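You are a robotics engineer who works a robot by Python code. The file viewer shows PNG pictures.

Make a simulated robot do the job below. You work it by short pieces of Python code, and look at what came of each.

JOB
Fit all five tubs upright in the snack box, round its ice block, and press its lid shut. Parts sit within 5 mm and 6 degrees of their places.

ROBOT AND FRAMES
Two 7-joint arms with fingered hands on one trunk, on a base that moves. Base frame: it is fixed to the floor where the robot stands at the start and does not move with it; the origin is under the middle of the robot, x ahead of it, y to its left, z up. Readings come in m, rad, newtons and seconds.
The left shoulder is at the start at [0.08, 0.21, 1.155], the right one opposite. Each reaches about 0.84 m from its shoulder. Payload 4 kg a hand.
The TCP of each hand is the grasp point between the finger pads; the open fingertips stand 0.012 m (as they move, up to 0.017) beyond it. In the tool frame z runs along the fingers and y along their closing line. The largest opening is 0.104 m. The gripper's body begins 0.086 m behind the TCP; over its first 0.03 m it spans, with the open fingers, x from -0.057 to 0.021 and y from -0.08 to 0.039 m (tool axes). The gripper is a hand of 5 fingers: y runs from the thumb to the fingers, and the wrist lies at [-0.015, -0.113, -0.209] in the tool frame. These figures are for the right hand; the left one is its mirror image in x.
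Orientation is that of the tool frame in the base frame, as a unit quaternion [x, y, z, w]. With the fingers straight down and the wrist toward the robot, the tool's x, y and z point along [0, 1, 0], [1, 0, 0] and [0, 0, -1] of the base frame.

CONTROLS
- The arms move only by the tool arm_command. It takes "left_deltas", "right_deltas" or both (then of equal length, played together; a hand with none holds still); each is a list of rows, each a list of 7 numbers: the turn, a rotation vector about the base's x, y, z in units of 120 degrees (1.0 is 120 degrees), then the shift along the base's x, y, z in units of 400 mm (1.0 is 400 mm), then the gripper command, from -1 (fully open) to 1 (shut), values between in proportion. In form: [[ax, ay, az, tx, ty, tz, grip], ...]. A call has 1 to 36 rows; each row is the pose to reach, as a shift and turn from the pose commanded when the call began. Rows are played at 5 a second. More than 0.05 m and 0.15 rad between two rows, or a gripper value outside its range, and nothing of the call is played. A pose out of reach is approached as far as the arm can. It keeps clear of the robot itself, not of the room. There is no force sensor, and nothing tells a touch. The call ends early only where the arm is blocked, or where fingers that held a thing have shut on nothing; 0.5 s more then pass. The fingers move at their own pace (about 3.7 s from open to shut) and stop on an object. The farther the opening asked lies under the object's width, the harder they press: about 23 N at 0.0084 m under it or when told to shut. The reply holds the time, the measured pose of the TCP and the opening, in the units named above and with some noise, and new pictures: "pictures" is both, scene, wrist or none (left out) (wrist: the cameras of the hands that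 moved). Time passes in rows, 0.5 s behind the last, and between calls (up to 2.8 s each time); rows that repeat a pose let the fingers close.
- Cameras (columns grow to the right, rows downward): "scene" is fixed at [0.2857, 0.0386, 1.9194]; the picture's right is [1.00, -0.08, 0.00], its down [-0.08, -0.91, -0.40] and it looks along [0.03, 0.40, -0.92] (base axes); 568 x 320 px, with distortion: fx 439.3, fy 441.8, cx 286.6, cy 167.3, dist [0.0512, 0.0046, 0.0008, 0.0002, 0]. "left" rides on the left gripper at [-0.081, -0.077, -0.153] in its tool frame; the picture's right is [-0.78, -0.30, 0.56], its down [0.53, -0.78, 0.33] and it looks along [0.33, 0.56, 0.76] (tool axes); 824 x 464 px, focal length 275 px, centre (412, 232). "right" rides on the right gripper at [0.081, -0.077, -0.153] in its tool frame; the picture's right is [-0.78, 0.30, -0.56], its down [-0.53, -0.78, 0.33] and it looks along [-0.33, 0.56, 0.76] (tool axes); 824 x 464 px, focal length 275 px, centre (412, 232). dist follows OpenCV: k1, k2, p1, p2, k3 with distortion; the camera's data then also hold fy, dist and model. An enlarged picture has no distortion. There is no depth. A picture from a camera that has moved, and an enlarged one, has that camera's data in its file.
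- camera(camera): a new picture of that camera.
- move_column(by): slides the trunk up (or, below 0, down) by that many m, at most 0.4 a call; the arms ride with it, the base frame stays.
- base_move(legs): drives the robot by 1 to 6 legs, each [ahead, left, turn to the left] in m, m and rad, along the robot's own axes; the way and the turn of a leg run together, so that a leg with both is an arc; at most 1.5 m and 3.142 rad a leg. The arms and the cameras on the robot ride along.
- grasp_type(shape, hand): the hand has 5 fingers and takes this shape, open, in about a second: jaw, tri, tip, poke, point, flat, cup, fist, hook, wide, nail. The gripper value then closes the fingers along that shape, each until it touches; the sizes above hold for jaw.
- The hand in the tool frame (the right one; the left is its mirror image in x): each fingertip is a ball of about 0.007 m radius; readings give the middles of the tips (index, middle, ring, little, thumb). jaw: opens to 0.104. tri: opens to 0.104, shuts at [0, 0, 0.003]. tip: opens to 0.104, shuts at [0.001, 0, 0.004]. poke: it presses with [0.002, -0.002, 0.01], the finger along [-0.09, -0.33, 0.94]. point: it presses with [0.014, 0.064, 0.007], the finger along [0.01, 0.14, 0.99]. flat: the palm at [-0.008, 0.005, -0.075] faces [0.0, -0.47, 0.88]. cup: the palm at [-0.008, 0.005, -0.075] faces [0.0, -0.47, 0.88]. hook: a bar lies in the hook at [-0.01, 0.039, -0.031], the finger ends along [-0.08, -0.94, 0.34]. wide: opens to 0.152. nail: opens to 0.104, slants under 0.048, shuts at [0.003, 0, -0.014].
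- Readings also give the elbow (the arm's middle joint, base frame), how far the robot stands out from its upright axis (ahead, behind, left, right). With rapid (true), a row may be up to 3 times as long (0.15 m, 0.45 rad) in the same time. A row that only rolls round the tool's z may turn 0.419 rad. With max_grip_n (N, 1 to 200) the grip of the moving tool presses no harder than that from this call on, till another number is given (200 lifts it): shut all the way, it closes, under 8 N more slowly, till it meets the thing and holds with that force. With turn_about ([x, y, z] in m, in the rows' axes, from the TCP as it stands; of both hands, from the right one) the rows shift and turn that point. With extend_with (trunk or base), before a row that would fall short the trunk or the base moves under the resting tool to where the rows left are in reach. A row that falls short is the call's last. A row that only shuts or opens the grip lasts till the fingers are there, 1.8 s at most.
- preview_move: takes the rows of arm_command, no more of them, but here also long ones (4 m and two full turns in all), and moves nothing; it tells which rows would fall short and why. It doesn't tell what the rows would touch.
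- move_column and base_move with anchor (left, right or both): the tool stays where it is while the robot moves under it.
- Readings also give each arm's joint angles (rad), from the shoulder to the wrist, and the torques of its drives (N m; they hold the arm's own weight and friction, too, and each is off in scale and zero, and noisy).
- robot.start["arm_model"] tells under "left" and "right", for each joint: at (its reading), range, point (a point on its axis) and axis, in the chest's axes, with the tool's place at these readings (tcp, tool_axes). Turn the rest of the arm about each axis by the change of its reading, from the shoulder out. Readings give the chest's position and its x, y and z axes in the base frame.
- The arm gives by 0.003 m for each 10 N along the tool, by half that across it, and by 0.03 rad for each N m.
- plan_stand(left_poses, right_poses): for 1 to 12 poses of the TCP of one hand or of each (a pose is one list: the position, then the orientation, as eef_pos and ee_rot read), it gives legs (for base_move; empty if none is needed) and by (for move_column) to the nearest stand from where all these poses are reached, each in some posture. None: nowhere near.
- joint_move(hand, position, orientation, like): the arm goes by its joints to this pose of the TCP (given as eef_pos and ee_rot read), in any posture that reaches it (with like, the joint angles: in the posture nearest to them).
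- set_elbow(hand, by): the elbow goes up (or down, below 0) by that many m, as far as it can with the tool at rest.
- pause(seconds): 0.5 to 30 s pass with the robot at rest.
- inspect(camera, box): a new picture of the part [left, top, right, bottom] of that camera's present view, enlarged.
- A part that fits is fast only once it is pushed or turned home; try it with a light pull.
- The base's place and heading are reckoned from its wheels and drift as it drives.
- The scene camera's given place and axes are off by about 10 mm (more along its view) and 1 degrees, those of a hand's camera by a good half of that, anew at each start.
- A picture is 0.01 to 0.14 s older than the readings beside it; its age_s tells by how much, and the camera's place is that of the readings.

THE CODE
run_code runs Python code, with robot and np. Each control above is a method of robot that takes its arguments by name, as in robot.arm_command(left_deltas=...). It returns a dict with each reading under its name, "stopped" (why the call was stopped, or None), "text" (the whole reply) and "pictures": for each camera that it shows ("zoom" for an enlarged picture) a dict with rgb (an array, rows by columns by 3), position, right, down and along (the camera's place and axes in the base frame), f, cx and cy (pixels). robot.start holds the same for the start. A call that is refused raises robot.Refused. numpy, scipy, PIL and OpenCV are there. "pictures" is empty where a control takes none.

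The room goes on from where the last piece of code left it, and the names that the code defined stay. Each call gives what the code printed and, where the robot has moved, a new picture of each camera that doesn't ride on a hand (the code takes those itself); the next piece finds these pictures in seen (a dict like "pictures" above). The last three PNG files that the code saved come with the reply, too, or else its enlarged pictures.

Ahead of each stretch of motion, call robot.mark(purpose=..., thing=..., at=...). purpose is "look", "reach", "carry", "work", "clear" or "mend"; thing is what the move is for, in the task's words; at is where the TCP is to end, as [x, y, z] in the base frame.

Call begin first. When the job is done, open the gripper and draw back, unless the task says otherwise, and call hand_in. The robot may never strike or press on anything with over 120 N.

Request:
begin()

```text
The code runs in /workdir/runs/start0.
time_s: 0.0
left_eef_pos: [0.2688, 0.4078, 1.0556]
left_ee_rot: [0.708, 0.706, -0.001, 0.0]
left_gripper_width: 0.1036
left_shape: jaw
left_fingertips: [[-0.0057, 0.0576, 0.0024], [0.0109, 0.0583, 0.0034], [0.0277, 0.0603, 0.0009], [0.0427, 0.0561, -0.0188], [-0.0003, -0.0592, 0.0016]]
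left_joint angles: [-1.253, -1.161, 2.473, 2.155, 1.604, -1.888, 0.077]
left_joint torques: [0.2, -8.23, 2.59, -0.59, 0.05, 0.97, -0.11]
left_elbow: [-0.0146, 0.4623, 1.0222]
right_eef_pos: [0.4934, 0.0067, 1.0853]
right_ee_rot: [0.708, 0.707, -0.001, 0.001]
right_gripper_width: 0.1034
right_shape: jaw
right_fingertips: [[0.0057, 0.0587, 0.0031], [-0.011, 0.0591, 0.0038], [-0.0281, 0.0586, -0.0001], [-0.0428, 0.0571, -0.0193], [0.0, -0.0595, 0.0019]]
right_joint angles: [-0.857, 1.176, 0.346, 1.618, -0.766, -2.012, 0.021]
right_joint torques: [1.34, 13.1, -1.19, 1.46, -0.09, 0.93, -0.06]
right_elbow: [0.2512, 0.0001, 1.0207]
trunk travel left (down, up): [-0.53, 0.31]
robot x, y, heading: [0.0027, 0.0005, -0.001]
stands out: [0.57, 0.27, 0.523, 0.299]
chest position: [0.0018, 0.0033, 1.1546]
chest axes: [[1.0, 0.0, -0.0016], [0.0, 1.0, -0.0018], [0.0016, 0.0018, 1.0]]
at 0 s; pictures: scene
```

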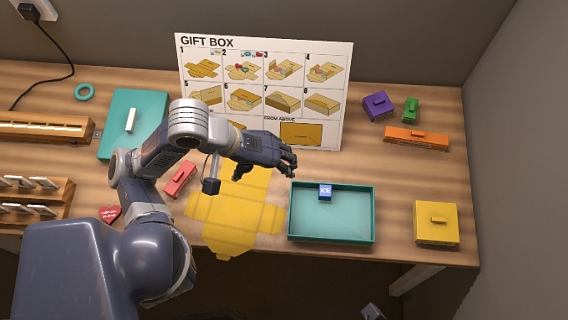

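```python
from PIL import Image
import json
print(robot.start.keys())
print(robot.start['arm_model'])
r=robot.camera(camera='scene')
p=r['pictures']['scene']
print({k:v for k,v in p.items() if k!='rgb'})
Image.fromarray(p['rgb']).resize((1704,960),Image.LANCZOS).save('s.png')
for c in ['left','right']:
    r=robot.camera(camera=c)
    p=r['pictures'][c]
    print({k:v for k,v in p.items() if k!='rgb'})
    Image.fromarray(p['rgb']).save(c+'.png')
```

```text
dict_keys(['stopped', 'text', 'time_s', 'left_eef_pos', 'left_ee_rot', 'left_gripper_width', 'left_shape', 'left_fingertips', 'left_joint angles', 'left_joint torques', 'left_elbow', 'right_eef_pos', 'right_ee_rot', 'right_gripper_width', 'right_shape', 'right_fingertips', 'right_joint angles', 'right_joint torques', 'right_elbow', 'trunk travel left (down, up)', 'robot x, y, heading', 'stands out', 'chest position', 'chest axes', 'pictures', 'arm_model'])
{'left': {'at': [-1.25384, -1.16099, 2.47243, 2.15601, 1.60378, -1.88845, 0.0761], 'range': [[-1.8675, 1.8675], [-1.15192, 2.16421], [-2.56563, 2.56563], [0.03491, 2.56563], [-2.86234, 2.86234], [-2.00713, 2.00713], [-3.00197, 3.00197]], 'point': [[0.078, 0.2078, 0.0706], [0.0782, 0.2079, 0.0006], [0.0525, 0.2864, -0.0352], [-0.0173, 0.4598, -0.133], [0.0365, 0.4327, -0.0556], [0.1521, 0.4176, 0.1118], [0.1944, 0.4178, 0.056]], 'axis': [[-0.0016, -0.0018, 1.0], [-0.9502, -0.3118, -0.0021], [0.2853, -0.8722, 0.3973], [0.8232, 0.0107, -0.5676], [-0.5668, 0.0742, -0.8205], [-0.0605, -0.997, -0.0484], [-0.6035, -0.0021, 0.7973]], 'slides': [False, False, False, False, False, False, False], 'tcp': [0.266, 0.4032, -0.0972], 'tool_axes': [[-0.0001, 1.0, 0.0026], [1.0, 0.0001, 0.0022], [0.0022, 0.0026, -1.0]]}, 'right': {'at': [-0.85661, 1.17635, 0.34592, 1.61722, -0.76603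, -2.01219, 0.02025], 'range': [[-1.8675, 1.8675], [-1.15192, 2.16421], [-2.56563, 2.56563], [0.03491, 2.56563], [-2.86234, 2.86234], [-2.00713, 2.00713], [-3.00197, 3.00197]], 'point': [[0.078, -0.2122, 0.0698], [0.0782, -0.2121, -0.0002], [0.1326, -0.1492, -0.0345], [0.2499, -0.0036, -0.1322], [0.2818, -0.0159, -0.0402], [0.3762, -0.0124, 0.1405], [0.4185, -0.0124, 0.0847]], 'axis': [[0.0016, 0.0018, -1.0], [0.7556, -0.655, 0.0], [0.6053, 0.6983, -0.382], [0.6261, -0.7141, -0.3133], [0.4629, 0.0171, 0.8862], [0.0162, -0.9998, 0.0108], [0.6035, 0.0011, -0.7973]], 'slides': [False, False, False, False, False, False, False], 'tcp': [0.4902, 0.0029, -0.0684], 'tool_axes': [[0.0, 1.0, 0.0015], [1.0, 0.0, 0.0021], [0.0021, 0.0015, -1.0]]}}
{'position': array([0.2857, 0.0386, 1.9194]), 'right': array([ 0.9965, -0.0842,  0.    ]), 'down': array([-0.0771, -0.9122, -0.4024]), 'along': array([ 0.0339,  0.401 , -0.9155]), 'f': 439.3, 'cx': 286.6, 'cy': 167.3, 'fy': 441.8, 'dist': array([0.0512, 0.0046, 0.0008, 0.0002, 0.    ]), 'model': 'radial', 'age_s': 0.049}
{'position': array([0.1937, 0.3261, 1.2077]), 'right': array([-0.2959, -0.7768, -0.5559]), 'down': array([-0.7784,  0.5334, -0.331 ]), 'along': array([ 0.5535,  0.3348, -0.7625]), 'f': 275.4, 'cx': 412.0, 'cy': 232.0, 'age_s': 0.053}
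{'position': array([0.4161, 0.0882, 1.2366]), 'right': array([ 0.2972, -0.774 ,  0.559 ]), 'down': array([-0.7769, -0.5364, -0.3297]), 'along': array([ 0.555 , -0.3363, -0.7608]), 'f': 275.4, 'cx': 412.0, 'cy': 232.0, 'age_s': 0.033}
at 0 s; pictures: s.png, left.png, right.png
```

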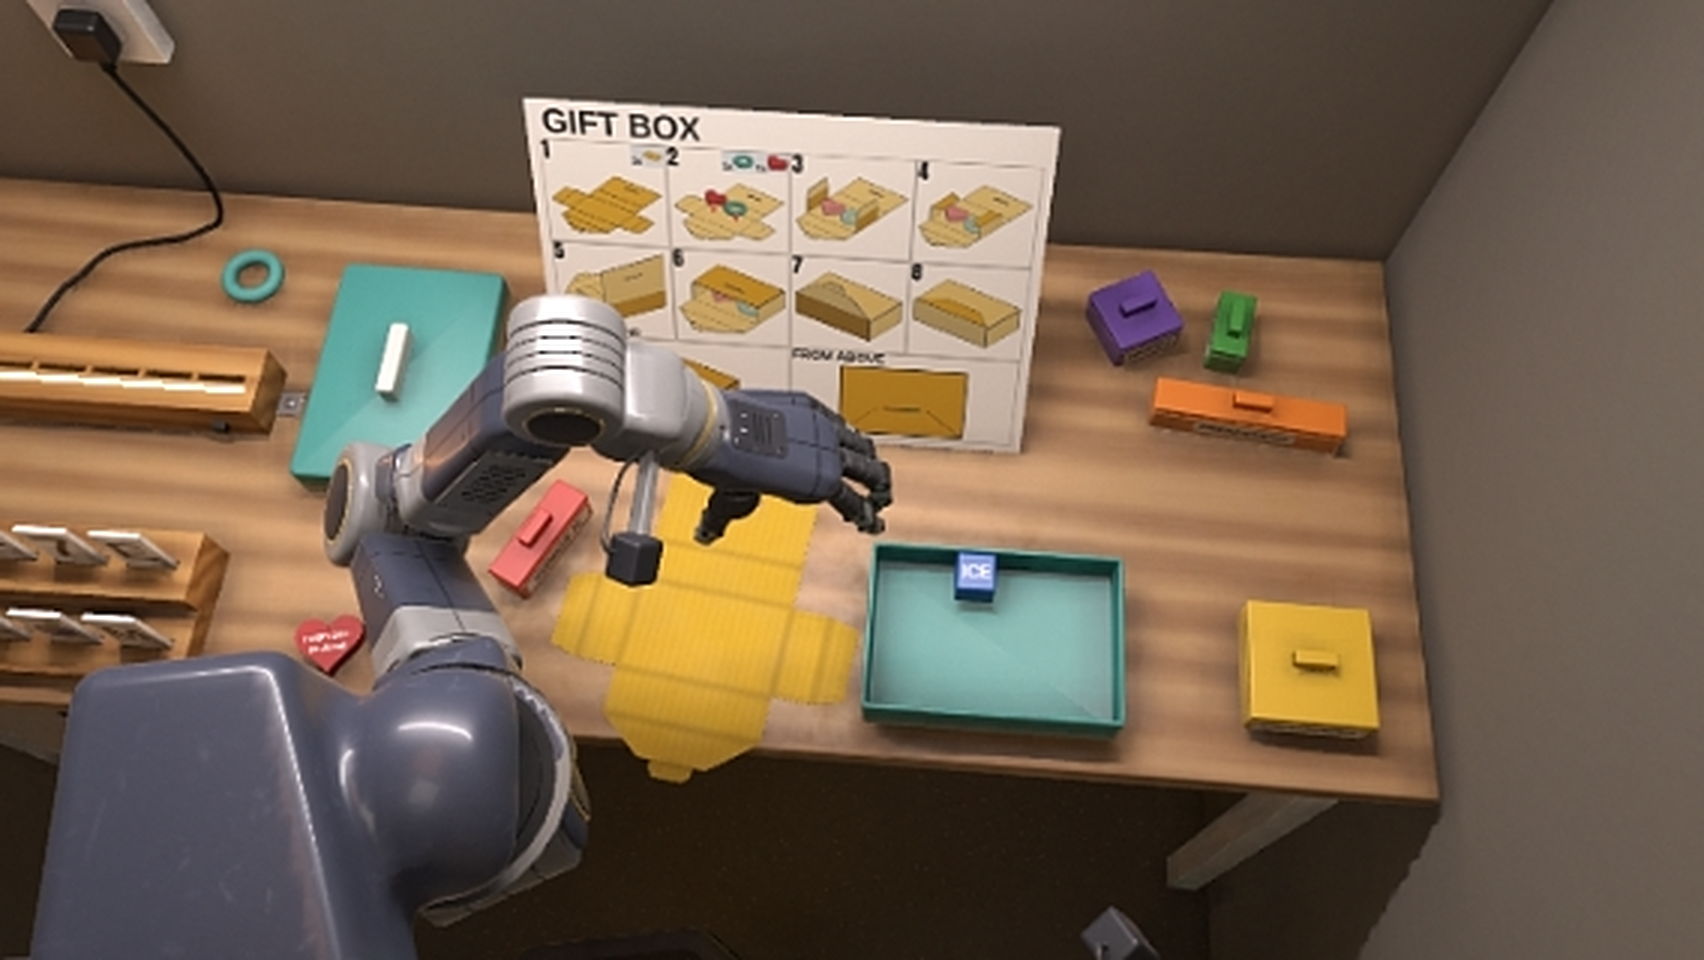

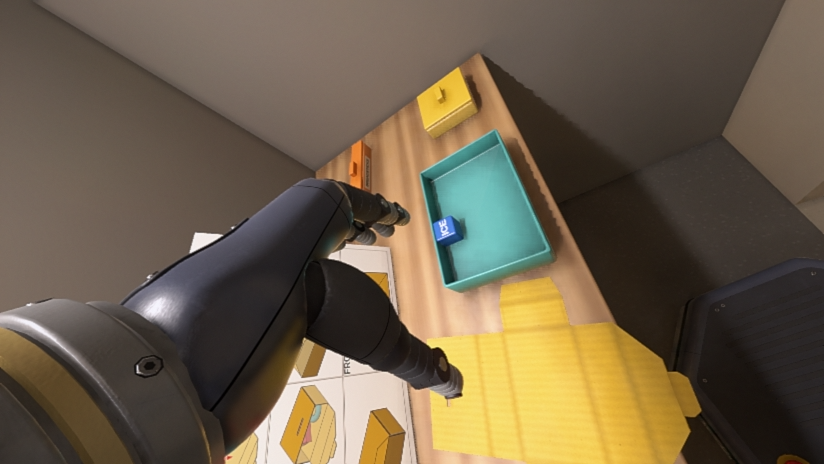

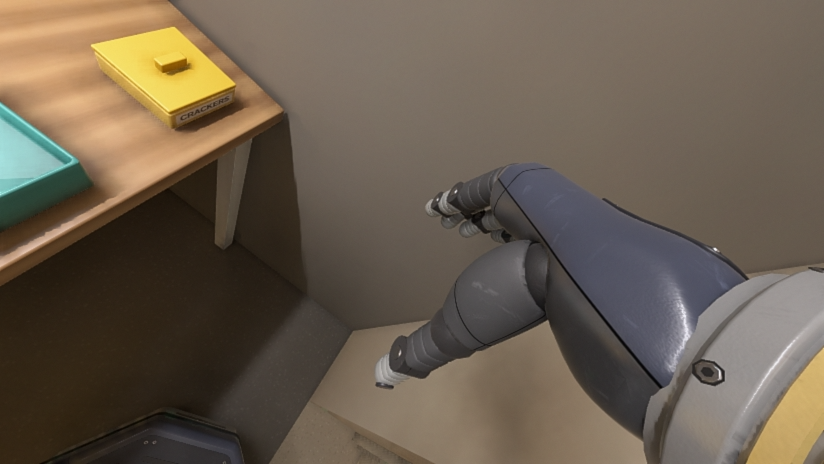

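```python
Z={}
def zoom(name,cam,box,save=True):
    r=robot.inspect(camera=cam,box=box)
    p=r['pictures']['zoom']; Z[name]=p
    print(name,p['rgb'].shape,{k:v for k,v in p.items() if k!='rgb'})
    if save: Image.fromarray(p['rgb']).save(name+'.png')
    return p
zoom('box','scene',[275,165,390,255])
zoom('far','scene',[350,80,465,165])
zoom('yel','scene',[395,180,490,265])
```

```text
box (319, 568, 3) {'position': array([0.2857, 0.0386, 1.9194]), 'right': array([ 0.9965, -0.0842,  0.    ]), 'down': array([-0.0771, -0.9122, -0.4024]), 'along': array([ 0.0339,  0.401 , -0.9155]), 'f': 1569.8, 'cx': 120.5, 'cy': 8.2, 'age_s': 0.049}
far (319, 568, 3) {'position': array([0.2857, 0.0386, 1.9194]), 'right': array([ 0.9965, -0.0842,  0.    ]), 'down': array([-0.0771, -0.9122, -0.4024]), 'along': array([ 0.0339,  0.401 , -0.9155]), 'f': 1664.4, 'cx': -170.8, 'cy': 327.9, 'age_s': 0.049}
yel (319, 568, 3) {'position': array([0.2857, 0.0386, 1.9194]), 'right': array([ 0.9965, -0.0842,  0.    ]), 'down': array([-0.0771, -0.9122, -0.4024]), 'along': array([ 0.0339,  0.401 , -0.9155]), 'f': 1666.0, 'cx': -301.8, 'cy': -47.1, 'age_s': 0.049}
at 0 s; pictures: box.png, far.png, yel.png
```

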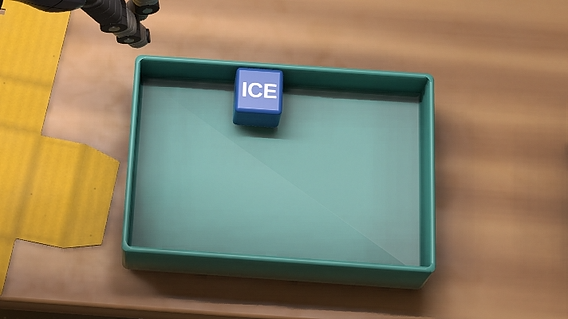

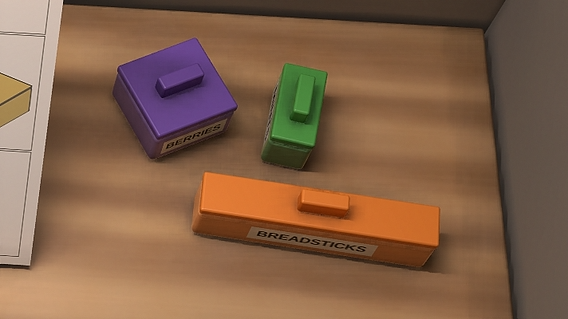

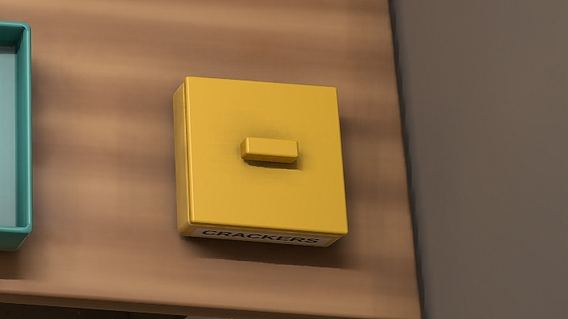

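```python
zoom('lid','scene',[80,80,190,170])
zoom('red','scene',[145,155,215,205])
zoom('lbox','left',[400,110,580,300])
```

```text
lid (319, 568, 3) {'position': array([0.2857, 0.0386, 1.9194]), 'right': array([ 0.9965, -0.0842,  0.    ]), 'down': array([-0.0771, -0.9122, -0.4024]), 'along': array([ 0.0339,  0.401 , -0.9155]), 'f': 1572.8, 'cx': 821.9, 'cy': 309.5, 'age_s': 0.049}
red (319, 568, 3) {'position': array([0.2857, 0.0386, 1.9194]), 'right': array([ 0.9965, -0.0842,  0.    ]), 'down': array([-0.0771, -0.9122, -0.4024]), 'along': array([ 0.0339,  0.401 , -0.9155]), 'f': 2824.1, 'cx': 966.7, 'cy': 78.5, 'age_s': 0.049}
lbox (464, 824, 3) {'position': array([0.1937, 0.3261, 1.2077]), 'right': array([-0.2959, -0.7768, -0.5559]), 'down': array([-0.7784,  0.5334, -0.331 ]), 'along': array([ 0.5535,  0.3348, -0.7625]), 'f': 672.5, 'cx': 221.5, 'cy': 297.9, 'age_s': 0.053}
at 0 s; pictures: lid.png, red.png, lbox.png
```

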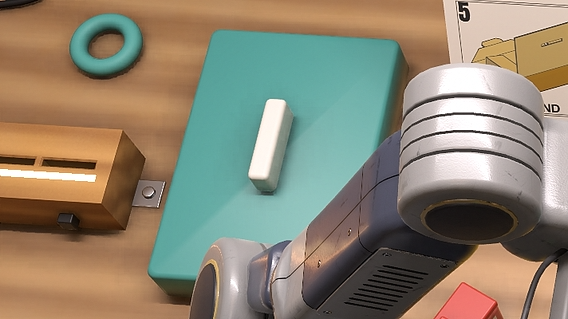

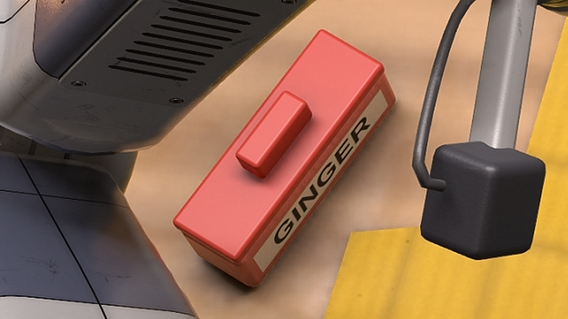

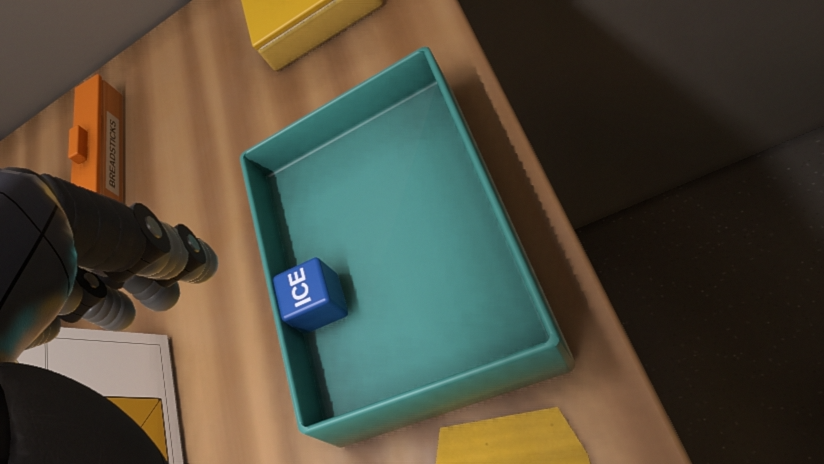

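```python
import cv2
from scipy.spatial.transform import Rotation as Rot
from scipy.optimize import least_squares
def ray(p,u,v):
    if 'dist' in p and p.get('dist') is not None:
        K=np.array([[p['f'],0,p['cx']],[0,p.get('fy',p['f']),p['cy']],[0,0,1]])
        x,y=cv2.undistortPoints(np.array([[[u,v]]],float),K,np.array(p['dist']))[0,0]
    else:
        x=(u-p['cx'])/p['f']; y=(v-p['cy'])/p.get('fy',p['f'])
    d=np.array(p['right'])*x+np.array(p['down'])*y+np.array(p['along'])
    return np.array(p['position'],float),d/np.linalg.norm(d)
def onz(p,u,v,z):
    o,d=ray(p,u,v); return o+d*(z-o[2])/d[2]
def proj(p,X):
    X=np.atleast_2d(X)-np.array(p['position'])
    z=X@np.array(p['along'])
    return np.stack([X@np.array(p['right'])/z*p['f']+p['cx'],X@np.array(p['down'])/z*p.get('fy',p['f'])+p['cy']],1)
def tri(obs):
    A=np.zeros((3,3));b=np.zeros(3);rs=[]
    for p,u,v in obs:
        o,d=ray(p,u,v);M=np.eye(3)-np.outer(d,d);A+=M;b+=M@o;rs.append((o,M))
    X=np.linalg.solve(A,b)
    return X,[np.linalg.norm(M@(X-o)) for o,M in rs]
np.set_printoptions(precision=4,suppress=True,linewidth=160)
for a,b in [((136,56),(300,432)),((434,75),(241,153)),((434,272),(427,46)),((122,250),(560,343))]:
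    print(tri([(Z['box'],*a),(Z['lbox'],*b)]))
def mosaic(cam,box,scale=6):
    W,H=(568,320) if cam=='scene' else (824,464)
    tw,th=W/scale,H/scale
    l,t,r_,b=box
    nx=max(1,int(np.ceil((r_-l-tw)/(tw*0.85)))+1); ny=max(1,int(np.ceil((b-t-th)/(th*0.85)))+1)
    tiles=[]
    for j in range(ny):
        for i in range(nx):
            x0=l+(r_-l-tw)*(i/(nx-1) if nx>1 else .5); y0=t+(b-t-th)*(j/(ny-1) if ny>1 else .5)
            x0=min(max(x0,0),W-tw);y0=min(max(y0,0),H-th)
            tiles.append(robot.inspect(camera=cam,box=[int(round(x0)),int(round(y0)),int(round(x0+tw)),int(round(y0+th))])['pictures']['zoom'])
    f=float(np.mean([p['f'] for p in tiles]))
    xs=[];ys=[]
    for p in tiles:
        h,w=p['rgb'].shape[:2]
        xs+=[(0-p['cx'])/p['f'],(w-1-p['cx'])/p['f']];ys+=[(0-p['cy'])/p['f'],(h-1-p['cy'])/p['f']]
    cx=-min(xs)*f;cy=-min(ys)*f;w=int(max(xs)*f+cx);h=int(max(ys)*f+cy)
    acc=np.zeros((h,w,3),np.float32);wt=np.zeros((h,w),np.float32)
    for p in tiles:
        s=f/p['f'];M=np.array([[s,0,cx-s*p['cx']],[0,s,cy-s*p['cy']]])
        m=np.zeros(p['rgb'].shape[:2],np.float32);m[2:-2,2:-2]=1
        m=cv2.warpAffine(m,M,(w,h));acc+=cv2.warpAffine(p['rgb'].astype(np.float32),M,(w,h),flags=cv2.INTER_CUBIC)*m[...,None];wt+=m
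    out={k:tiles[0][k] for k in ['position','right','down','along']}
    out.update(f=f,cx=cx,cy=cy,rgb=np.clip(acc/np.maximum(wt,1e-6)[...,None],0,255).astype(np.uint8))
    return out
M1=mosaic('scene',[275,80,475,260]);print(M1['rgb'].shape)
Image.fromarray(M1['rgb']).save('m1.png')
print(robot.camera(camera='scene')['text'][:300])
```

```text
(array([0.3326, 0.4605, 0.8667]), [np.float64(0.0005889879805992153), np.float64(0.0005889879805992913)])
(array([0.5458, 0.4269, 0.8601]), [np.float64(0.003739305390340408), np.float64(0.0037393053903403456)])
(array([0.5213, 0.2846, 0.8593]), [np.float64(0.003230896657204818), np.float64(0.0032308966572048956)])
(array([0.3099, 0.3202, 0.8592]), [np.float64(0.0011073421487340326), np.float64(0.0011073421487339976)])
(1073, 1194, 3)
taken
at 0 s; pictures: m1.png
```

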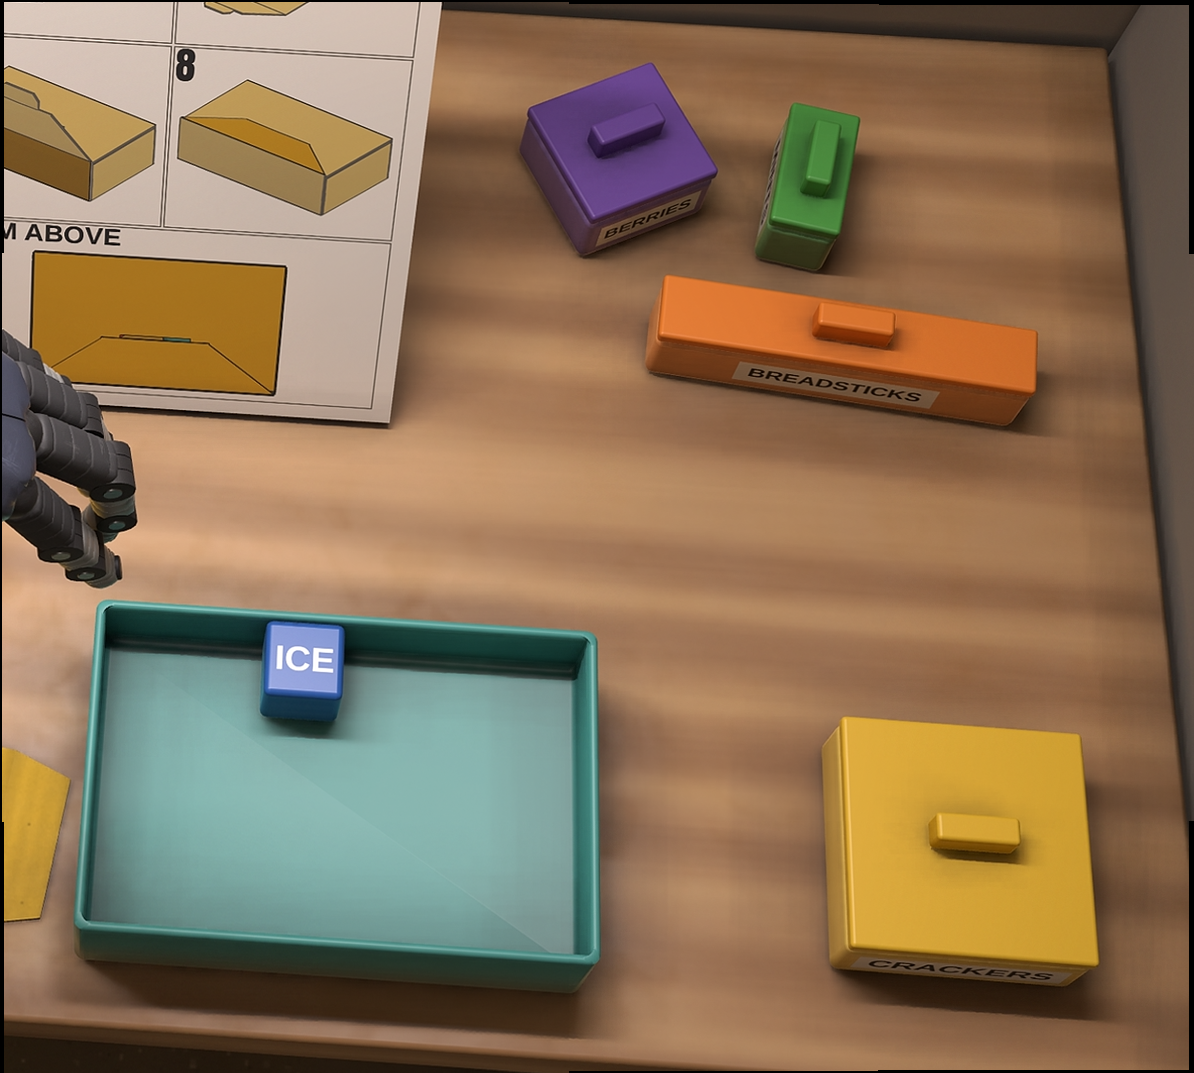

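```python
M2=mosaic('scene',[70,80,230,215]);Image.fromarray(M2['rgb']).save('m2.png')
ML0=mosaic('left',[330,50,590,310],scale=4);Image.fromarray(ML0['rgb']).save('ml0.png')
MR0=mosaic('right',[0,0,310,260],scale=4);Image.fromarray(MR0['rgb']).save('mr0.png')
for m in (M1,M2,ML0,MR0): print({k:v for k,v in m.items() if k!='rgb'})
```

```text
{'position': array([0.2857, 0.0386, 1.9194]), 'right': array([ 0.9965, -0.0842,  0.    ]), 'down': array([-0.0771, -0.9122, -0.4024]), 'along': array([ 0.0339,  0.401 , -0.9155]), 'f': 2632.6916666666666, 'cx': 71.82177350345479, 'cy': 521.5936535244468}
{'position': array([0.2857, 0.0386, 1.9194]), 'right': array([ 0.9965, -0.0842,  0.    ]), 'down': array([-0.0771, -0.9122, -0.4024]), 'along': array([ 0.0339,  0.401 , -0.9155]), 'f': 2657.5833333333335, 'cx': 1296.515746432766, 'cy': 524.6339191331924}
{'position': array([0.1937, 0.3261, 1.2077]), 'right': array([-0.2959, -0.7768, -0.5559]), 'down': array([-0.7784,  0.5334, -0.331 ]), 'along': array([ 0.5535,  0.3348, -0.7625]), 'f': 1101.5, 'cx': 328.0, 'cy': 728.0}
{'position': array([0.4161, 0.0882, 1.2366]), 'right': array([ 0.2972, -0.774 ,  0.559 ]), 'down': array([-0.7769, -0.5364, -0.3297]), 'along': array([ 0.555 , -0.3363, -0.7608]), 'f': 1101.5, 'cx': 1648.0, 'cy': 928.0000000000001}
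at 0 s; pictures: m2.png, ml0.png, mr0.png
```

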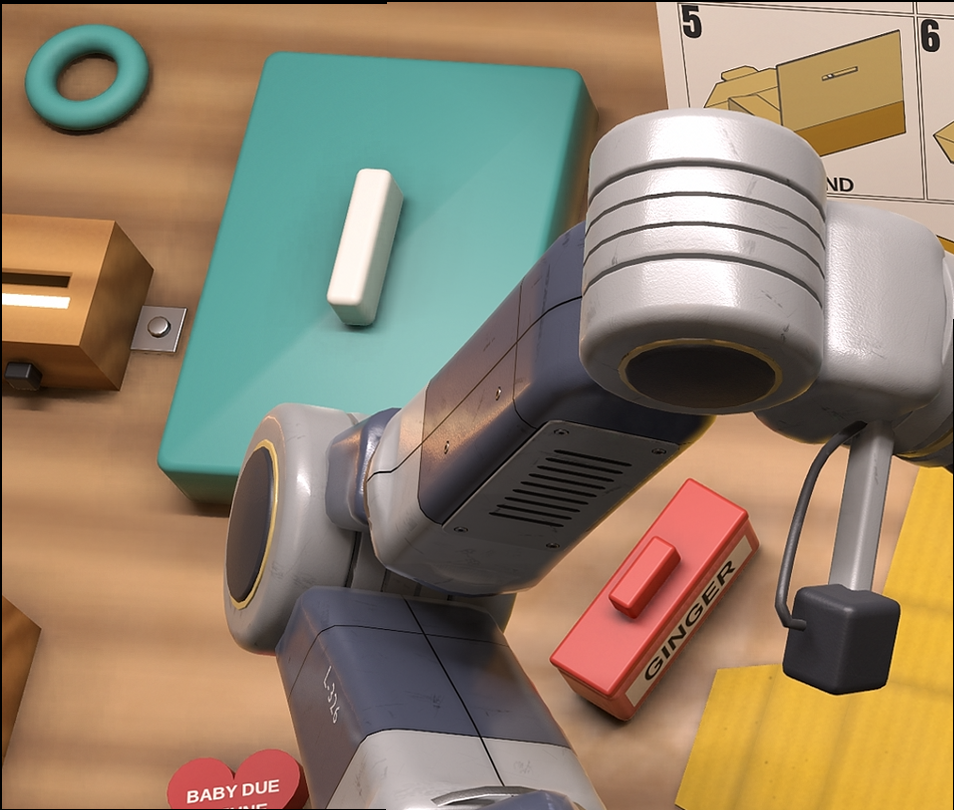

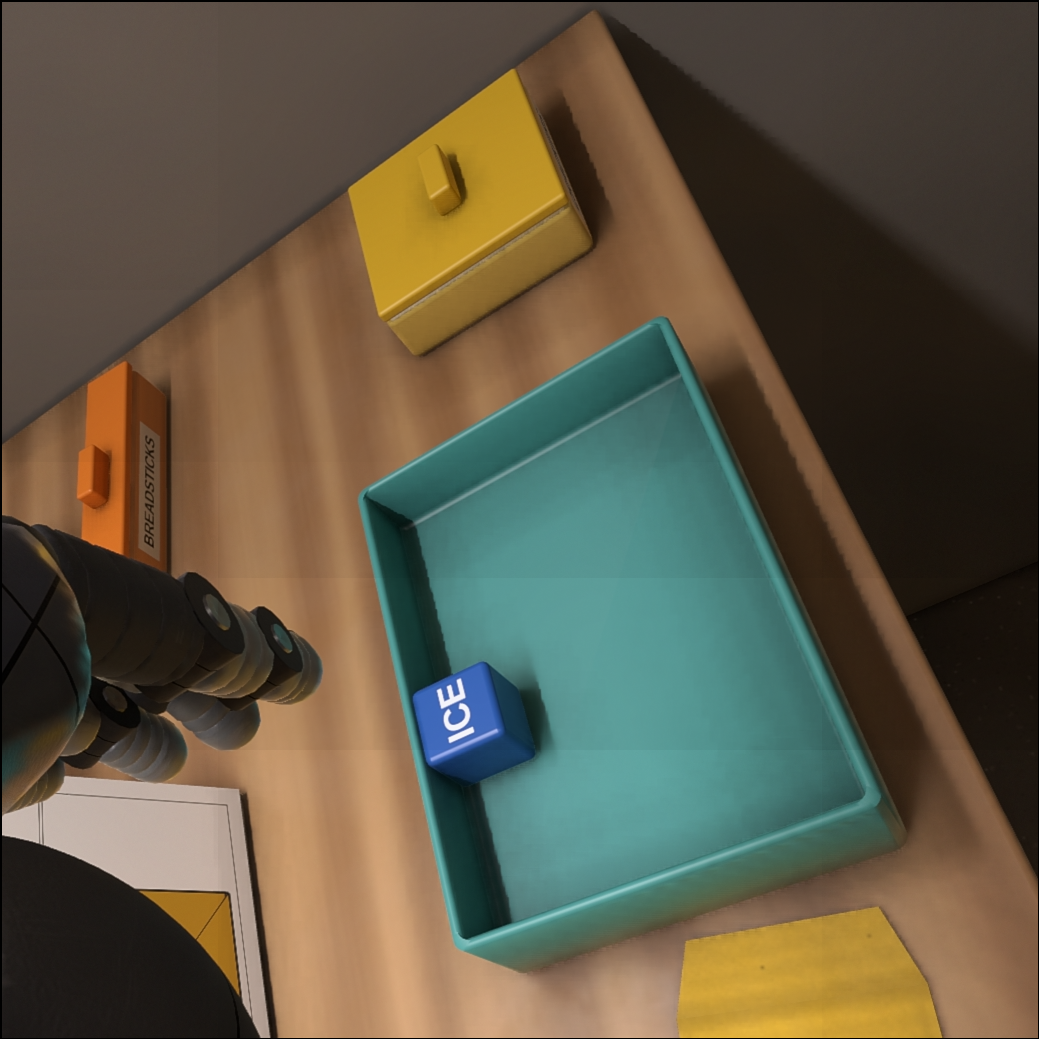

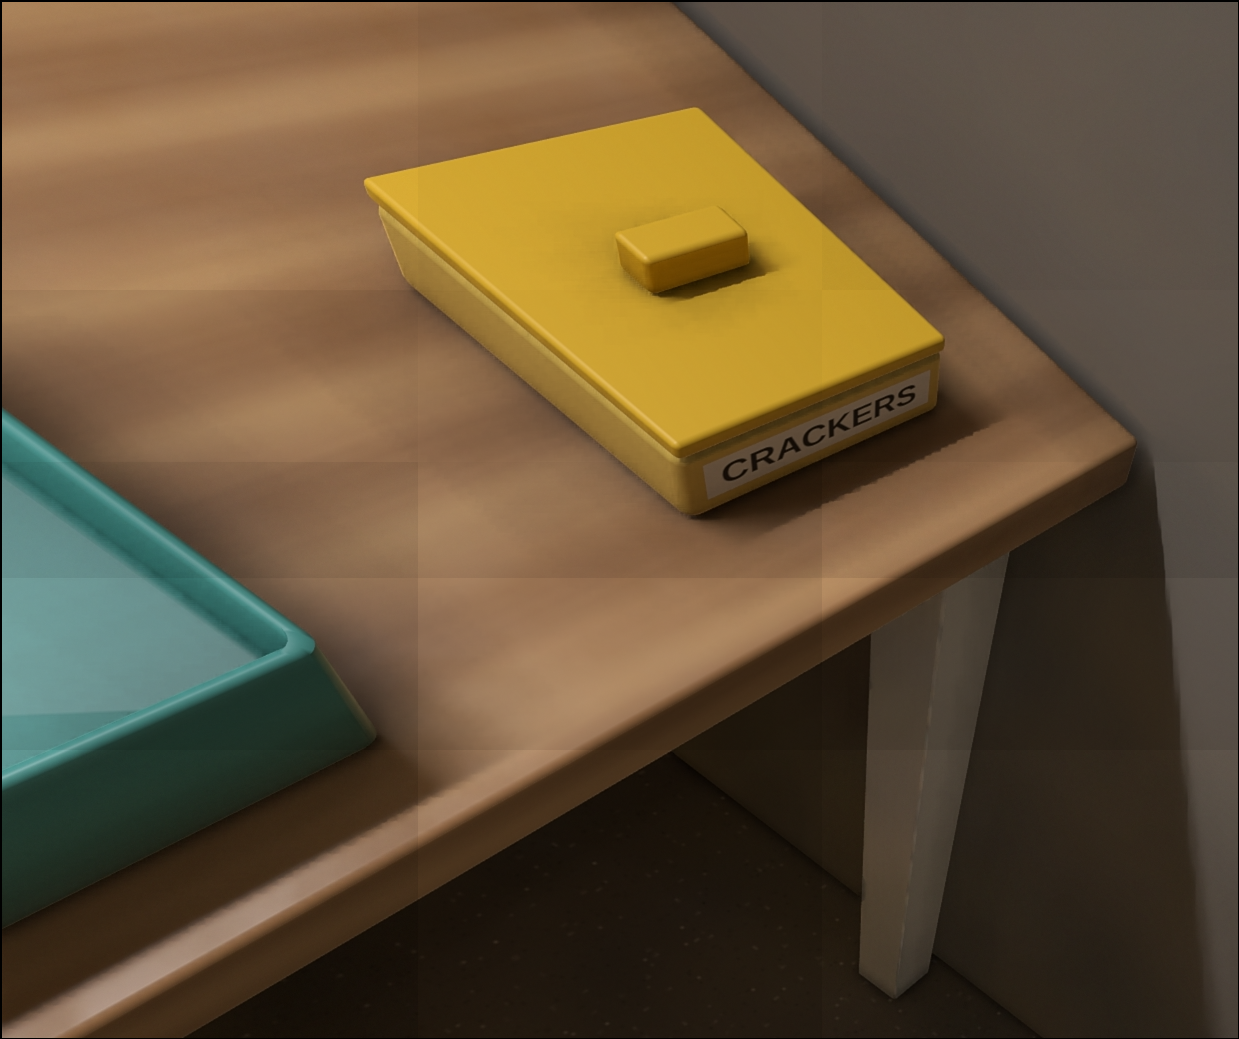

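```python
S0=robot.start
def tool(r,h='left'): return np.array(r[h+'_eef_pos']),Rot.from_quat(r[h+'_ee_rot']).as_matrix()
V={'M1':dict(p=M1,cam='scene'),'M2':dict(p=M2,cam='scene'),'ML0':dict(p=ML0,cam='left'),'MR0':dict(p=MR0,cam='right')}
P0={};SG={}
def par(n,v,s): P0[n]=v;SG[n]=s
for c,sp,sr in [('scene',.008,.012),('left',.004,.006),('right',.004,.006)]:
    for i in range(3): par(f'{c}_t{i}',0,sp*(1.5 if i==2 else 1)); par(f'{c}_r{i}',0,sr)
par('zt',.82,.1);par('hb',.04,.02);par('ht',.036,.02);par('hh',.012,.01);par('hl',.036,.02);par('hw',.012,.01);par('fl',.004,.002)
par('hlid',.035,.02);par('hlh',.02,.01);par('lhl',.07,.02);par('lhw',.016,.01);par('wall',.004,.002)
for n,x,y,a,L,W in [('box',.427,.373,-9,.215,.144),('yel',.68,.32,-9,.1,.1),('ora',.68,.57,-14,.168,.03),('gre',.68,.7,75,.064,.03),('pur',.58,.72,20,.064,.064),('red',.06,.5,55,.1,.03),('lid',-.07,.69,80,.225,.154),('ice',.42,.43,-9,.034,.034)]:
    par(n+'_x',x,1);par(n+'_y',y,1);par(n+'_a',np.radians(a),1);par(n+'_L',L,.1);par(n+'_W',W,.1)
par('hi',.036,.02)
def camof(v,P):
    p=v['p'];c=v['cam']
    R=np.stack([p['right'],p['down'],p['along']],1);u,_,vt=np.linalg.svd(R);R=u@vt
    t=np.array(p['position'])+R@np.array([P[f'{c}_t{i}'] for i in range(3)])
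    R=R@Rot.from_rotvec([P[f'{c}_r{i}'] for i in range(3)]).as_matrix()
    if v.get('own'):
        o=v['own'];t=t+np.array([P[f'{o}_t{i}'] for i in range(3)]);R=Rot.from_rotvec([P[f'{o}_r{i}'] for i in range(3)]).as_matrix()@R
    if v.get('st'):
        s=v['st'];Q=Rz(P[s+'_a']);t=Q@t+np.array([P[s+'_x'],P[s+'_y'],0]);R=Q@R
    return dict(position=t,right=R[:,0],down=R[:,1],along=R[:,2],f=p['f'],cx=p['cx'],cy=p['cy'],rgb=p['rgb'])
def Rz(a): c,s=np.cos(a),np.sin(a);return np.array([[c,-s,0],[s,c,0],[0,0,1]])
def pt(P,n,lev,sx,sy):
    if lev=='free': return np.array([P[n+'_x'],P[n+'_y'],P[n+'_z']])
    if lev=='tab': return np.array([P[n+'_x'],P[n+'_y'],P['zt']])
    L,W=P[n+'_L'],P[n+'_W'];H={'box':P['hb'],'lid':P['hlid'],'ice':P['hi']}.get(n,P['ht'])
    if lev=='top':z=H
    elif lev=='bot':z=P['fl'] if n=='ice' else 0
    elif lev=='floor':z=P['fl'];L-=2*P['wall'];W-=2*P['wall']
    elif lev=='itop':z=H;L-=2*P['wall'];W-=2*P['wall']
    elif lev in('htop','hbot'):
        L,W,h=(P['lhl'],P['lhw'],P['hlh']) if n=='lid' else (P['hl'],P['hw'],P['hh'])
        z=H+(h if lev=='htop' else 0)
    return np.array([P[n+'_x'],P[n+'_y'],P['zt']+z])+Rz(P[n+'_a'])@np.array([sx*L/2,sy*W/2,0])
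OB=[]
C4=[(-1,1),(1,1),(1,-1),(-1,-1)]
def add(v,n,lev,pts,s=2):
    for c,q in zip(C4,pts):
        if q is not None: OB.append((v,n,lev,c[0],c[1],q,s))
N=None
add('M1','box','top',[(98,600),(599,632),(600,964),(75,927)]);add('M1','box','bot',[N,N,(581,994),(77,958)]);add('M1','box','floor',[(112,648),(575,677),N,N],3)
add('M1','ice','top',[(265,620),(346,625),(343,701),(262,696)]);add('M1','ice','bot',[N,N,(337,723),(260,718)])
add('M1','yel','top',[(841,716),(1082,734),(1099,966),(846,949)]);add('M1','yel','bot',[(822,742),N,(1070,987),(832,968)]);add('M1','yel','htop',[(936,812),(1020,815),(1021,846),(936,843)])
add('M1','ora','top',[(665,275),(1038,330),(1036,392),(657,336)]);add('M1','ora','bot',[N,N,(1010,425),(645,371)]);add('M1','ora','htop',[(819,301),(896,311),(895,336),(817,326)])
add('M1','gre','top',[(769,222),(792,102),(861,115),(840,234)]);add('M1','gre','bot',[(755,259),N,N,(821,272)])
add('M1','pur','top',[(526,108),(653,62),(719,170),(591,220)]);add('M1','pur','bot',[(519,150),N,(700,208),(581,257)])
add('M2','red','top',[(550,661),(690,477),(749,512),(610,697)]);add('M2','red','bot',[N,N,(761,545),(627,724)]);add('M2','red','htop',[(608,595),(656,534),(677,547),(629,609)])
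add('M2','lid','top',[(157,469),(268,51),(581,69),N],3);add('M2','lid','bot',[(190,503),N,(598,113),N],4);add('M2','lid','htop',[(327,304),(358,168),(391,170),(360,307)]);add('M2','lid','hbot',[(342,324),N,(404,195),(373,326)],3)
add('ML0','box','top',[(456,947),(358,494),(667,315),(884,803)]);add('ML0','box','bot',[(522,975),N,N,(908,845)],3);add('ML0','box','floor',[N,(408,527),(684,374),N],3)
add('ML0','yel','top',[(382,318),(347,188),(515,68),(567,198)]);add('ML0','yel','bot',[(416,357),N,N,(595,245)])
add('ML0','ice','top',[(427,765),(411,691),(485,659),(503,733)]);add('ML0','ice','bot',[(473,785),N,N,(538,757)])
add('ML0','ora','top',[N,(88,381),(128,360),N]);add('ML0','ora','bot',[N,N,(166,392),N])
add('MR0','yel','top',[(362,179),(699,106),(947,340),(679,449)]);add('MR0','yel','bot',[(404,278),N,(937,408),(693,520)],3);add('MR0','yel','htop',[(614,233),(720,205),(748,233),(644,263)]);add('MR0','yel','hbot',[N,N,(750,263),(652,294)])
add('MR0','box','top',[N,N,(318,643),N]);add('MR0','box','bot',[N,N,(380,740),N],3)
def addfree(n,x,y,obs,z=None,s=2):
    if n+'_x' not in P0:
        par(n+'_x',x,1);par(n+'_y',y,1)
        if z is not None: par(n+'_z',z,1)
    for v,q in obs: OB.append((v,n,'free' if n+'_z' in P0 else 'tab',0,0,q,s))
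addfree('tc',.78,.2,[('ML0',(597,10)),('MR0',(1138,440))],s=3)
addfree('pc',.46,.55,[('ML0',(240,789)),('M1',(390,423))],z=.825)
addfree('y1',.3,.4,[('ML0',(686,940)),('M1',(70,778))])
addfree('y2',.3,.33,[('ML0',(879,907)),('M1',(40,918))])
EXTRA=[]
def solve(init=None):
    names=list(P0);x0=np.array([P0[n] for n in names]);sg=np.array([SG[n] for n in names])
    xi=np.array([(init or {}).get(n,P0[n]) for n in names])
    def res(x):
        P=dict(zip(names,x));cams={k:camof(v,P) for k,v in V.items()}
        out=[(x-x0)/sg]
        for v,n,lev,sx,sy,q,s in OB: out.append((proj(cams[v],pt(P,n,lev,sx,sy))[0]-q)/s)
        for f in EXTRA: out.append(f(P,cams))
        return np.concatenate(out)
    so=least_squares(res,xi,x_scale=np.minimum(sg,.01),loss='soft_l1',f_scale=2)
    sd=np.sqrt(np.diag(np.linalg.inv(so.jac.T@so.jac)))
    print('rms',np.sqrt(np.mean(so.fun[len(names):]**2)))
    return dict(zip(names,so.x)),dict(zip(names,sd))
P,SD=solve()
def show(P,SD,keys=None):
    print('; '.join(f"{n} {np.degrees(P[n]):.2f}±{np.degrees(SD[n]):.2f}°" if (n.endswith('_a') or n[-3:-1]=='_r') else f"{n} {P[n]*1000:.1f}±{SD[n]*1000:.1f}" for n in P if keys is None or any(n.startswith(k) for k in keys)))
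show(P,SD)
cs=camof(V['M1'],P)
print('table far right',onz(cs,1107,50,P['zt']),'front',onz(cs,5,1020,P['zt']),onz(cs,700,1066,P['zt']),'back',onz(cs,450,25,P['zt']))
```

```text
rms 0.7580408900067084
scene_t0 4.2±5.3; scene_r0 0.03±0.26°; scene_t1 -1.9±5.3; scene_r1 -0.08±0.27°; scene_t2 4.0±9.4; scene_r2 1.36±0.25°; left_t0 -4.4±3.6; left_r0 0.13±0.22°; left_t1 -1.6±3.6; left_r1 -0.15±0.19°; left_t2 -3.6±4.3; left_r2 0.01±0.23°; right_t0 -1.1±3.4; right_r0 0.13±0.24°; right_t1 5.2±3.7; right_r1 -0.32±0.27°; right_t2 5.0±5.0; right_r2 -0.24±0.28°; zt 820.5±8.1; hb 48.7±1.3; ht 35.1±0.7; hh 14.1±0.5; hl 33.9±0.6; hw 11.1±0.4; fl 15.0±1.5; hlid 38.9±2.5; hlh 21.3±1.3; lhl 69.7±1.4; lhw 14.8±0.8; wall 5.1±0.7; box_x 426.8±4.4; box_y 373.1±4.1; box_a -10.32±0.28°; box_L 212.6±3.0; box_W 143.8±2.1; yel_x 683.7±7.1; yel_y 322.5±4.1; yel_a -10.59±0.30°; yel_L 99.9±1.5; yel_W 100.3±1.5; ora_x 687.2±7.4; ora_y 561.2±6.4; ora_a -16.06±0.38°; ora_L 168.5±2.5; ora_W 31.6±0.9; gre_x 691.6±7.6; gre_y 648.2±7.5; gre_a 69.39±0.70°; gre_L 66.8±1.4; gre_W 32.0±0.9; pur_x 605.2±6.6; pur_y 673.3±7.7; pur_a 17.04±0.58°; pur_L 66.1±1.3; pur_W 64.9±1.3; red_x 46.5±5.0; red_y 509.6±5.6; red_a 52.56±0.51°; red_L 100.4±1.6; red_W 31.7±1.0; lid_x -76.8±6.5; lid_y 683.0±8.0; lid_a 80.04±0.42°; lid_L 218.0±3.6; lid_W 149.7±2.7; ice_x 419.2±4.4; ice_y 427.2±4.6; ice_a -10.41±0.75°; ice_L 33.2±0.7; ice_W 32.8±0.8; hi 47.2±1.6; tc_x 768.9±8.4; tc_y 209.9±4.0; pc_x 480.0±5.3; pc_y 554.9±6.3; pc_z 822.4±8.5; y1_x 315.6±3.9; y1_y 400.6±4.4; y2_x 295.9±3.8; y2_y 340.0±3.9
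table far right [0.8612 0.7182 0.8205] front [0.2771 0.2982 0.8205] [0.5626 0.2478 0.8205] back [0.5435 0.769  0.8205]
at 0 s; pictures: none, as the robot has not moved
```

```python
AM=S0['arm_model']
def rod(a,t):
    K=np.array([[0,-a[2],a[1]],[a[2],0,-a[0]],[-a[1],a[0],0]]);return np.eye(3)+np.sin(t)*K+(1-np.cos(t))*K@K
ARM={h:{k:np.array(v,float) for k,v in AM[h].items()} for h in AM}
for h in ARM: ARM[h]['axis']/=np.linalg.norm(ARM[h]['axis'],axis=1)[:,None]
def fk(h,q):
    m=ARM[h];R=np.eye(3);t=np.zeros(3);ps=[];ax=[]
    for i in range(7):
        p=m['point'][i];a=m['axis'][i];ps.append(R@p+t);ax.append(R@a)
        Q=rod(a,q[i]-m['at'][i]);t=t+R@(p-Q@p);R=R@Q
    return R@m['tcp']+t,R@m['tool_axes'].T,np.array(ps),np.array(ax)
R0=np.array([[0,1,0],[1,0,0],[0,0,-1.]])
def Rpsi(d): return Rz(np.radians(d))@R0
print(fk('left',np.zeros(7)))
p,R,ps,ax=fk('left',ARM['left']['at']);print(np.linalg.norm(ps[3]-ps[1]),np.linalg.norm(ps[5]-ps[3]))
def pose(x,y,z,psi): return [x,y,z]+list(Rot.from_matrix(Rpsi(psi)).as_quat())
def cell(P,cx,cy): return np.array([P['box_x'],P['box_y'],0])+Rz(P['box_a'])@np.array([(cx-3)*.034,(cy-2)*.034,0])
CEL={'yel':(4.5,2.5),'ora':(3.5,.5),'red':(.5,1.5),'pur':(2,2),'gre':(1,3.5),'lid':(3,2)}
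for n,psis in [('yel',[79,-101]),('ora',[74]),('gre',[-21]),('pur',[107]),('red',[-37,143]),('lid',[-10,170])]:
    for s in psis:
        r=robot.plan_stand(left_poses=[pose(P[n+'_x'],P[n+'_y'],.87,s)]);print(n,s,r['text'][:200])
cl=camof(V['ML0'],P);cr=camof(V['MR0'],P)
print('wall foot',onz(cr,680,757,0),onz(cr,1040,1033,0),onz(cl,915,615,0),onz(cl,1035,565,0))
r=robot.camera(camera='left');pl=r['pictures']['left'];r=robot.camera(camera='right');pr=r['pictures']['right']
print('corner',onz(pl,722,136,0),onz(pr,352,331,0),onz(pr,268,463,0),onz(pl,820,250,0))
print('base',tri([(pl,806,258),(pr,168,408)]),[onz(pl,u,v,.25) for u,v in[(806,258),(690,300),(672,365)]])
```

```text
(array([ 0.0443,  0.1946, -0.8349]), array([[-0.0001,  0.7997, -0.6004],
       [ 1.    ,  0.0011,  0.0014],
       [ 0.0018, -0.6004, -0.7997]]), array([[ 0.078 ,  0.2078,  0.0706],
       [ 0.0782,  0.208 ,  0.0006],
       [ 0.0783,  0.2081, -0.0894],
       [ 0.0587,  0.2086, -0.2995],
       [ 0.0789,  0.2087, -0.3954],
       [ 0.0792,  0.2091, -0.5994],
       [ 0.0794,  0.2093, -0.6695]]), array([[-0.0016, -0.0018,  1.    ],
       [ 0.0001, -1.    , -0.0018],
       [-0.0016, -0.0018,  1.    ],
       [ 0.0001, -1.    , -0.0018],
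       [-0.0016, -0.0017,  1.    ],
       [ 0.0001, -1.    , -0.0017],
       [-0.0017, -0.0017,  1.    ]]))
0.30070387426835726 0.3006729784998978
yel 79 legs: [[0.15, 0.0, 0.0]]
by: 0.0
yel -101 legs: [[0.225, 0.0, 0.0]]
by: 0.0
ora 74 legs: [[0.15, 0.075, 0.0]]
by: 0.0
gre -21 legs: [[0.15, 0.225, 0.0]]
by: 0.0
pur 107 legs: [[0.15, 0.15, 0.0]]
by: 0.0
red -37 legs: []
by: 0.0
red 143 legs: []
by: 0.0
lid -10 legs: [[-0.075, 0.075, 0.0]]
by: 0.0
lid 170 legs: []
by: 0.0
wall foot [0.8331 0.5281 0.    ] [0.7649 0.1344 0.    ] [0.762  0.1702 0.    ] [0.7413 0.0535 0.    ]
corner [ 0.6603 -0.3623  0.    ] [ 0.6767 -0.3571  0.    ] [ 0.1817 -0.2666  0.    ] [ 0.242  -0.2607  0.    ]
base (array([0.2703, 0.0702, 0.5945]), [np.float64(0.05936152535595864), np.float64(0.05936152535595868)]) [array([ 0.2279, -0.1116,  0.25  ]), array([0.2364, 0.1096, 0.25  ]), array([0.1264, 0.2328, 0.25  ])]
at 0 s; pictures: scene
```

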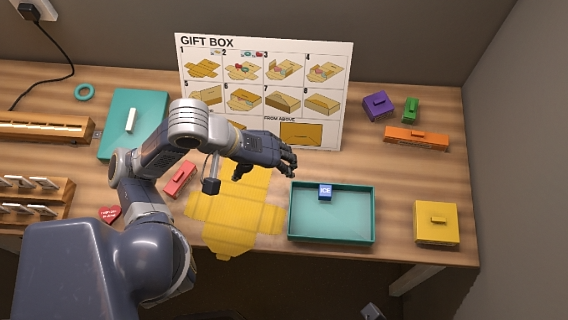

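```python
RNG=ARM['left']['range'];SH=np.array([.0782,.208,0.])
Rt0=np.array([[0,.7997,-.6004],[1,0,0],[0,-.6004,-.7997]]);WR=np.array([.015,-.113,-.209])
def Ry_(t): c,s=np.cos(t),np.sin(t);return np.array([[c,0,-s],[0,1,0],[s,0,c]])
def zyz(R):
    b=np.arccos(np.clip(R[:,2,2],-1,1));o=[]
    for s in(1,-1):
        o.append(np.stack([np.arctan2(-s*R[:,1,2],-s*R[:,0,2]),s*b,np.arctan2(-s*R[:,2,1],s*R[:,2,0])],1))
    return o
SW=np.radians(np.arange(0,360,6))
def iks(p,R):
    W=p+R@WR-SH;d=np.linalg.norm(W)
    if d>.599: return np.zeros((0,7)),np.zeros((0,3))
    q4=2*np.arccos(d/.6013)-.133;a=np.array([-.02,0,-.3]);w=a+Ry_(q4)@np.array([.02,0,-.3])
    A=Rot.align_vectors([W],[w])[0]
    Rs=(Rot.from_rotvec(SW[:,None]*W/d)*A).as_matrix()
    Rw=np.transpose(Rs@Ry_(q4),(0,2,1))@(R@Rt0.T)
    E=Rs@a+SH;Q=[];
    for s in zyz(Rs):
        for t in zyz(Rw): Q.append(np.c_[s,np.full(len(s),q4),t])
    return np.concatenate(Q),np.tile(E,(4,1))
def margin(st,pw,Rw,h='left',ret=False):
    x,y,th,dz=st;Q=Rz(-np.radians(th));p=Q@(pw-np.array([x,y,1.155+dz]));R=Q@Rw
    if h=='right':
        m=np.diag([1,-1,1]);p=m@p;R=m@R@np.diag([-1,1,1])
    q,E=iks(p,R)
    if not len(q): return (-1,None,None) if ret else -1
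    mg=np.minimum(q-RNG[:,0],RNG[:,1]-q).min(1)
    mg[(E[:,2]+1.155+dz<1.02)|((E[:,1]<.2)&(E[:,0]<.2))|(q[:,5]>0)]=-1
    i=mg.argmax()
    return (mg[i],q[i],E[i]) if ret else mg[i]
p,R=tool(S0);q,E=iks(p-np.array(S0['chest position']),R);i=np.abs(q-ARM['left']['at']).sum(1).argmin();print(q[i],E[i])
def xy(n,z=.868): return np.array([P[n+'_x'],P[n+'_y'],z])
def cxy(n,z=.885): c=cell(P,*CEL[n]);c[2]=z;return c
T={'yel':[(xy('yel'),79),(cxy('yel'),80)],'ora':[(xy('ora'),74),(cxy('ora'),80)],'pur':[(xy('pur'),107),(cxy('pur'),80)],'gre':[(xy('gre'),-21),(cxy('gre'),80)],'red':[(xy('red'),-37),(cxy('red'),-10)],'lid':[(xy('lid',.875),-10),(cxy('lid',.91),80)]}
import itertools,time
t0=time.time();res=[]
for u,v,th,dz in itertools.product(np.arange(-.2,.46,.075),[0,.06,.12,.17],[-10,10,30,55,80],[0,.1,.2]):
    b=Rz(np.radians(-10.2))@np.array([u,v,0]);st=(b[0],b[1],th,dz)
    res.append([u,v,th,dz]+[min(margin(st,p,Rpsi(s)) for p,s in T[n]) for n in T])
res=np.array(res);print(time.time()-t0)
for cols in ([4,5,6,7,8,9],[4,5,6,7],[8,9],[4,5,6,7,8]):
    print(cols);print(res[np.argsort(-res[:,cols].min(1))[:8]].round(2))
```

```text
[-1.2801 -1.1441  2.49    2.148   1.5849 -1.9139  0.0698] [-0.0098  0.4599 -0.1386]
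1.4989888668060303
[4, 5, 6, 7, 8, 9]
[[  0.03   0.17 -10.     0.1    0.55   0.13   0.17   0.23   0.17   0.12]
 [  0.25   0.17  30.     0.1    0.13   0.12   0.28   0.19   0.1    0.08]
 [  0.18   0.17  30.     0.1    0.25   0.04   0.07   0.15   0.17   0.1 ]
 [  0.25   0.17  55.     0.     0.33   0.16   0.21   0.04   0.03   0.23]
 [  0.03   0.17  10.     0.     0.34   0.19   0.16   0.1    0.06   0.03]
 [  0.18   0.12  30.     0.     0.33   0.14   0.19   0.16   0.02   0.21]
 [  0.1    0.17  10.     0.1    0.23   0.01   0.03   0.11   0.15   0.07]
 [  0.1    0.12  10.     0.     0.31   0.09   0.14   0.18  -0.01   0.11]]
[4, 5, 6, 7]
[[  0.25   0.17  30.     0.2    0.48   0.46   0.55   0.42   0.22  -1.  ]
 [  0.4    0.17  55.     0.2    0.49   0.52   0.34   0.3    0.23  -1.  ]
 [  0.33   0.12  30.     0.2    0.47   0.51   0.31   0.3    0.21  -1.  ]
 [  0.18   0.17  10.     0.2    0.38   0.27   0.53   0.48   0.11  -1.  ]
 [  0.33   0.17  55.     0.1    0.25   0.42   0.27   0.23   0.22  -1.  ]
 [  0.25   0.12  10.     0.2    0.45   0.51   0.32   0.23   0.01  -1.  ]
 [  0.1    0.17 -10.     0.2    0.33   0.2    0.39   0.43   0.05  -1.  ]
 [  0.18   0.12 -10.     0.2    0.54   0.42   0.31   0.19   0.05  -1.  ]]
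[8, 9]
[[ 0.1   0.17 80.    0.2  -1.   -1.   -1.   -1.    0.71  0.62]
 [ 0.03  0.12 80.    0.1  -1.   -1.   -1.   -1.    0.81  0.61]
 [ 0.03  0.17 80.    0.1  -1.   -1.   -1.   -1.    0.78  0.59]
 [ 0.03  0.06 55.    0.2  -1.   -1.   -1.   -1.    0.61  0.59]
 [ 0.03  0.06 55.    0.1  -1.   -1.   -1.   -1.    0.59  0.58]
 [ 0.03  0.06 80.    0.   -1.   -1.   -1.   -1.    0.7   0.56]
 [ 0.1   0.12 80.    0.1  -1.   -1.   -1.   -1.    0.73  0.56]
 [-0.05  0.06 55.    0.   -1.   -1.   -1.   -1.    0.76  0.52]]
[4, 5, 6, 7, 8]
[[  0.4    0.17  55.     0.2    0.49   0.52   0.34   0.3    0.23  -1.  ]
 [  0.33   0.17  55.     0.1    0.25   0.42   0.27   0.23   0.22  -1.  ]
 [  0.25   0.17  30.     0.2    0.48   0.46   0.55   0.42   0.22  -1.  ]
 [  0.33   0.12  30.     0.2    0.47   0.51   0.31   0.3    0.21  -1.  ]
 [  0.4    0.12  55.     0.1    0.27   0.22   0.16   0.21   0.17  -1.  ]
 [  0.25   0.06  10.     0.1    0.25   0.21   0.15   0.2    0.16  -1.  ]
 [  0.4    0.17  55.     0.1    0.2    0.24   0.14   0.14   0.29  -1.  ]
 [  0.03   0.17 -10.     0.1    0.55   0.13   0.17   0.23   0.17   0.12]]
at 0 s; pictures: none, as the robot has not moved
```

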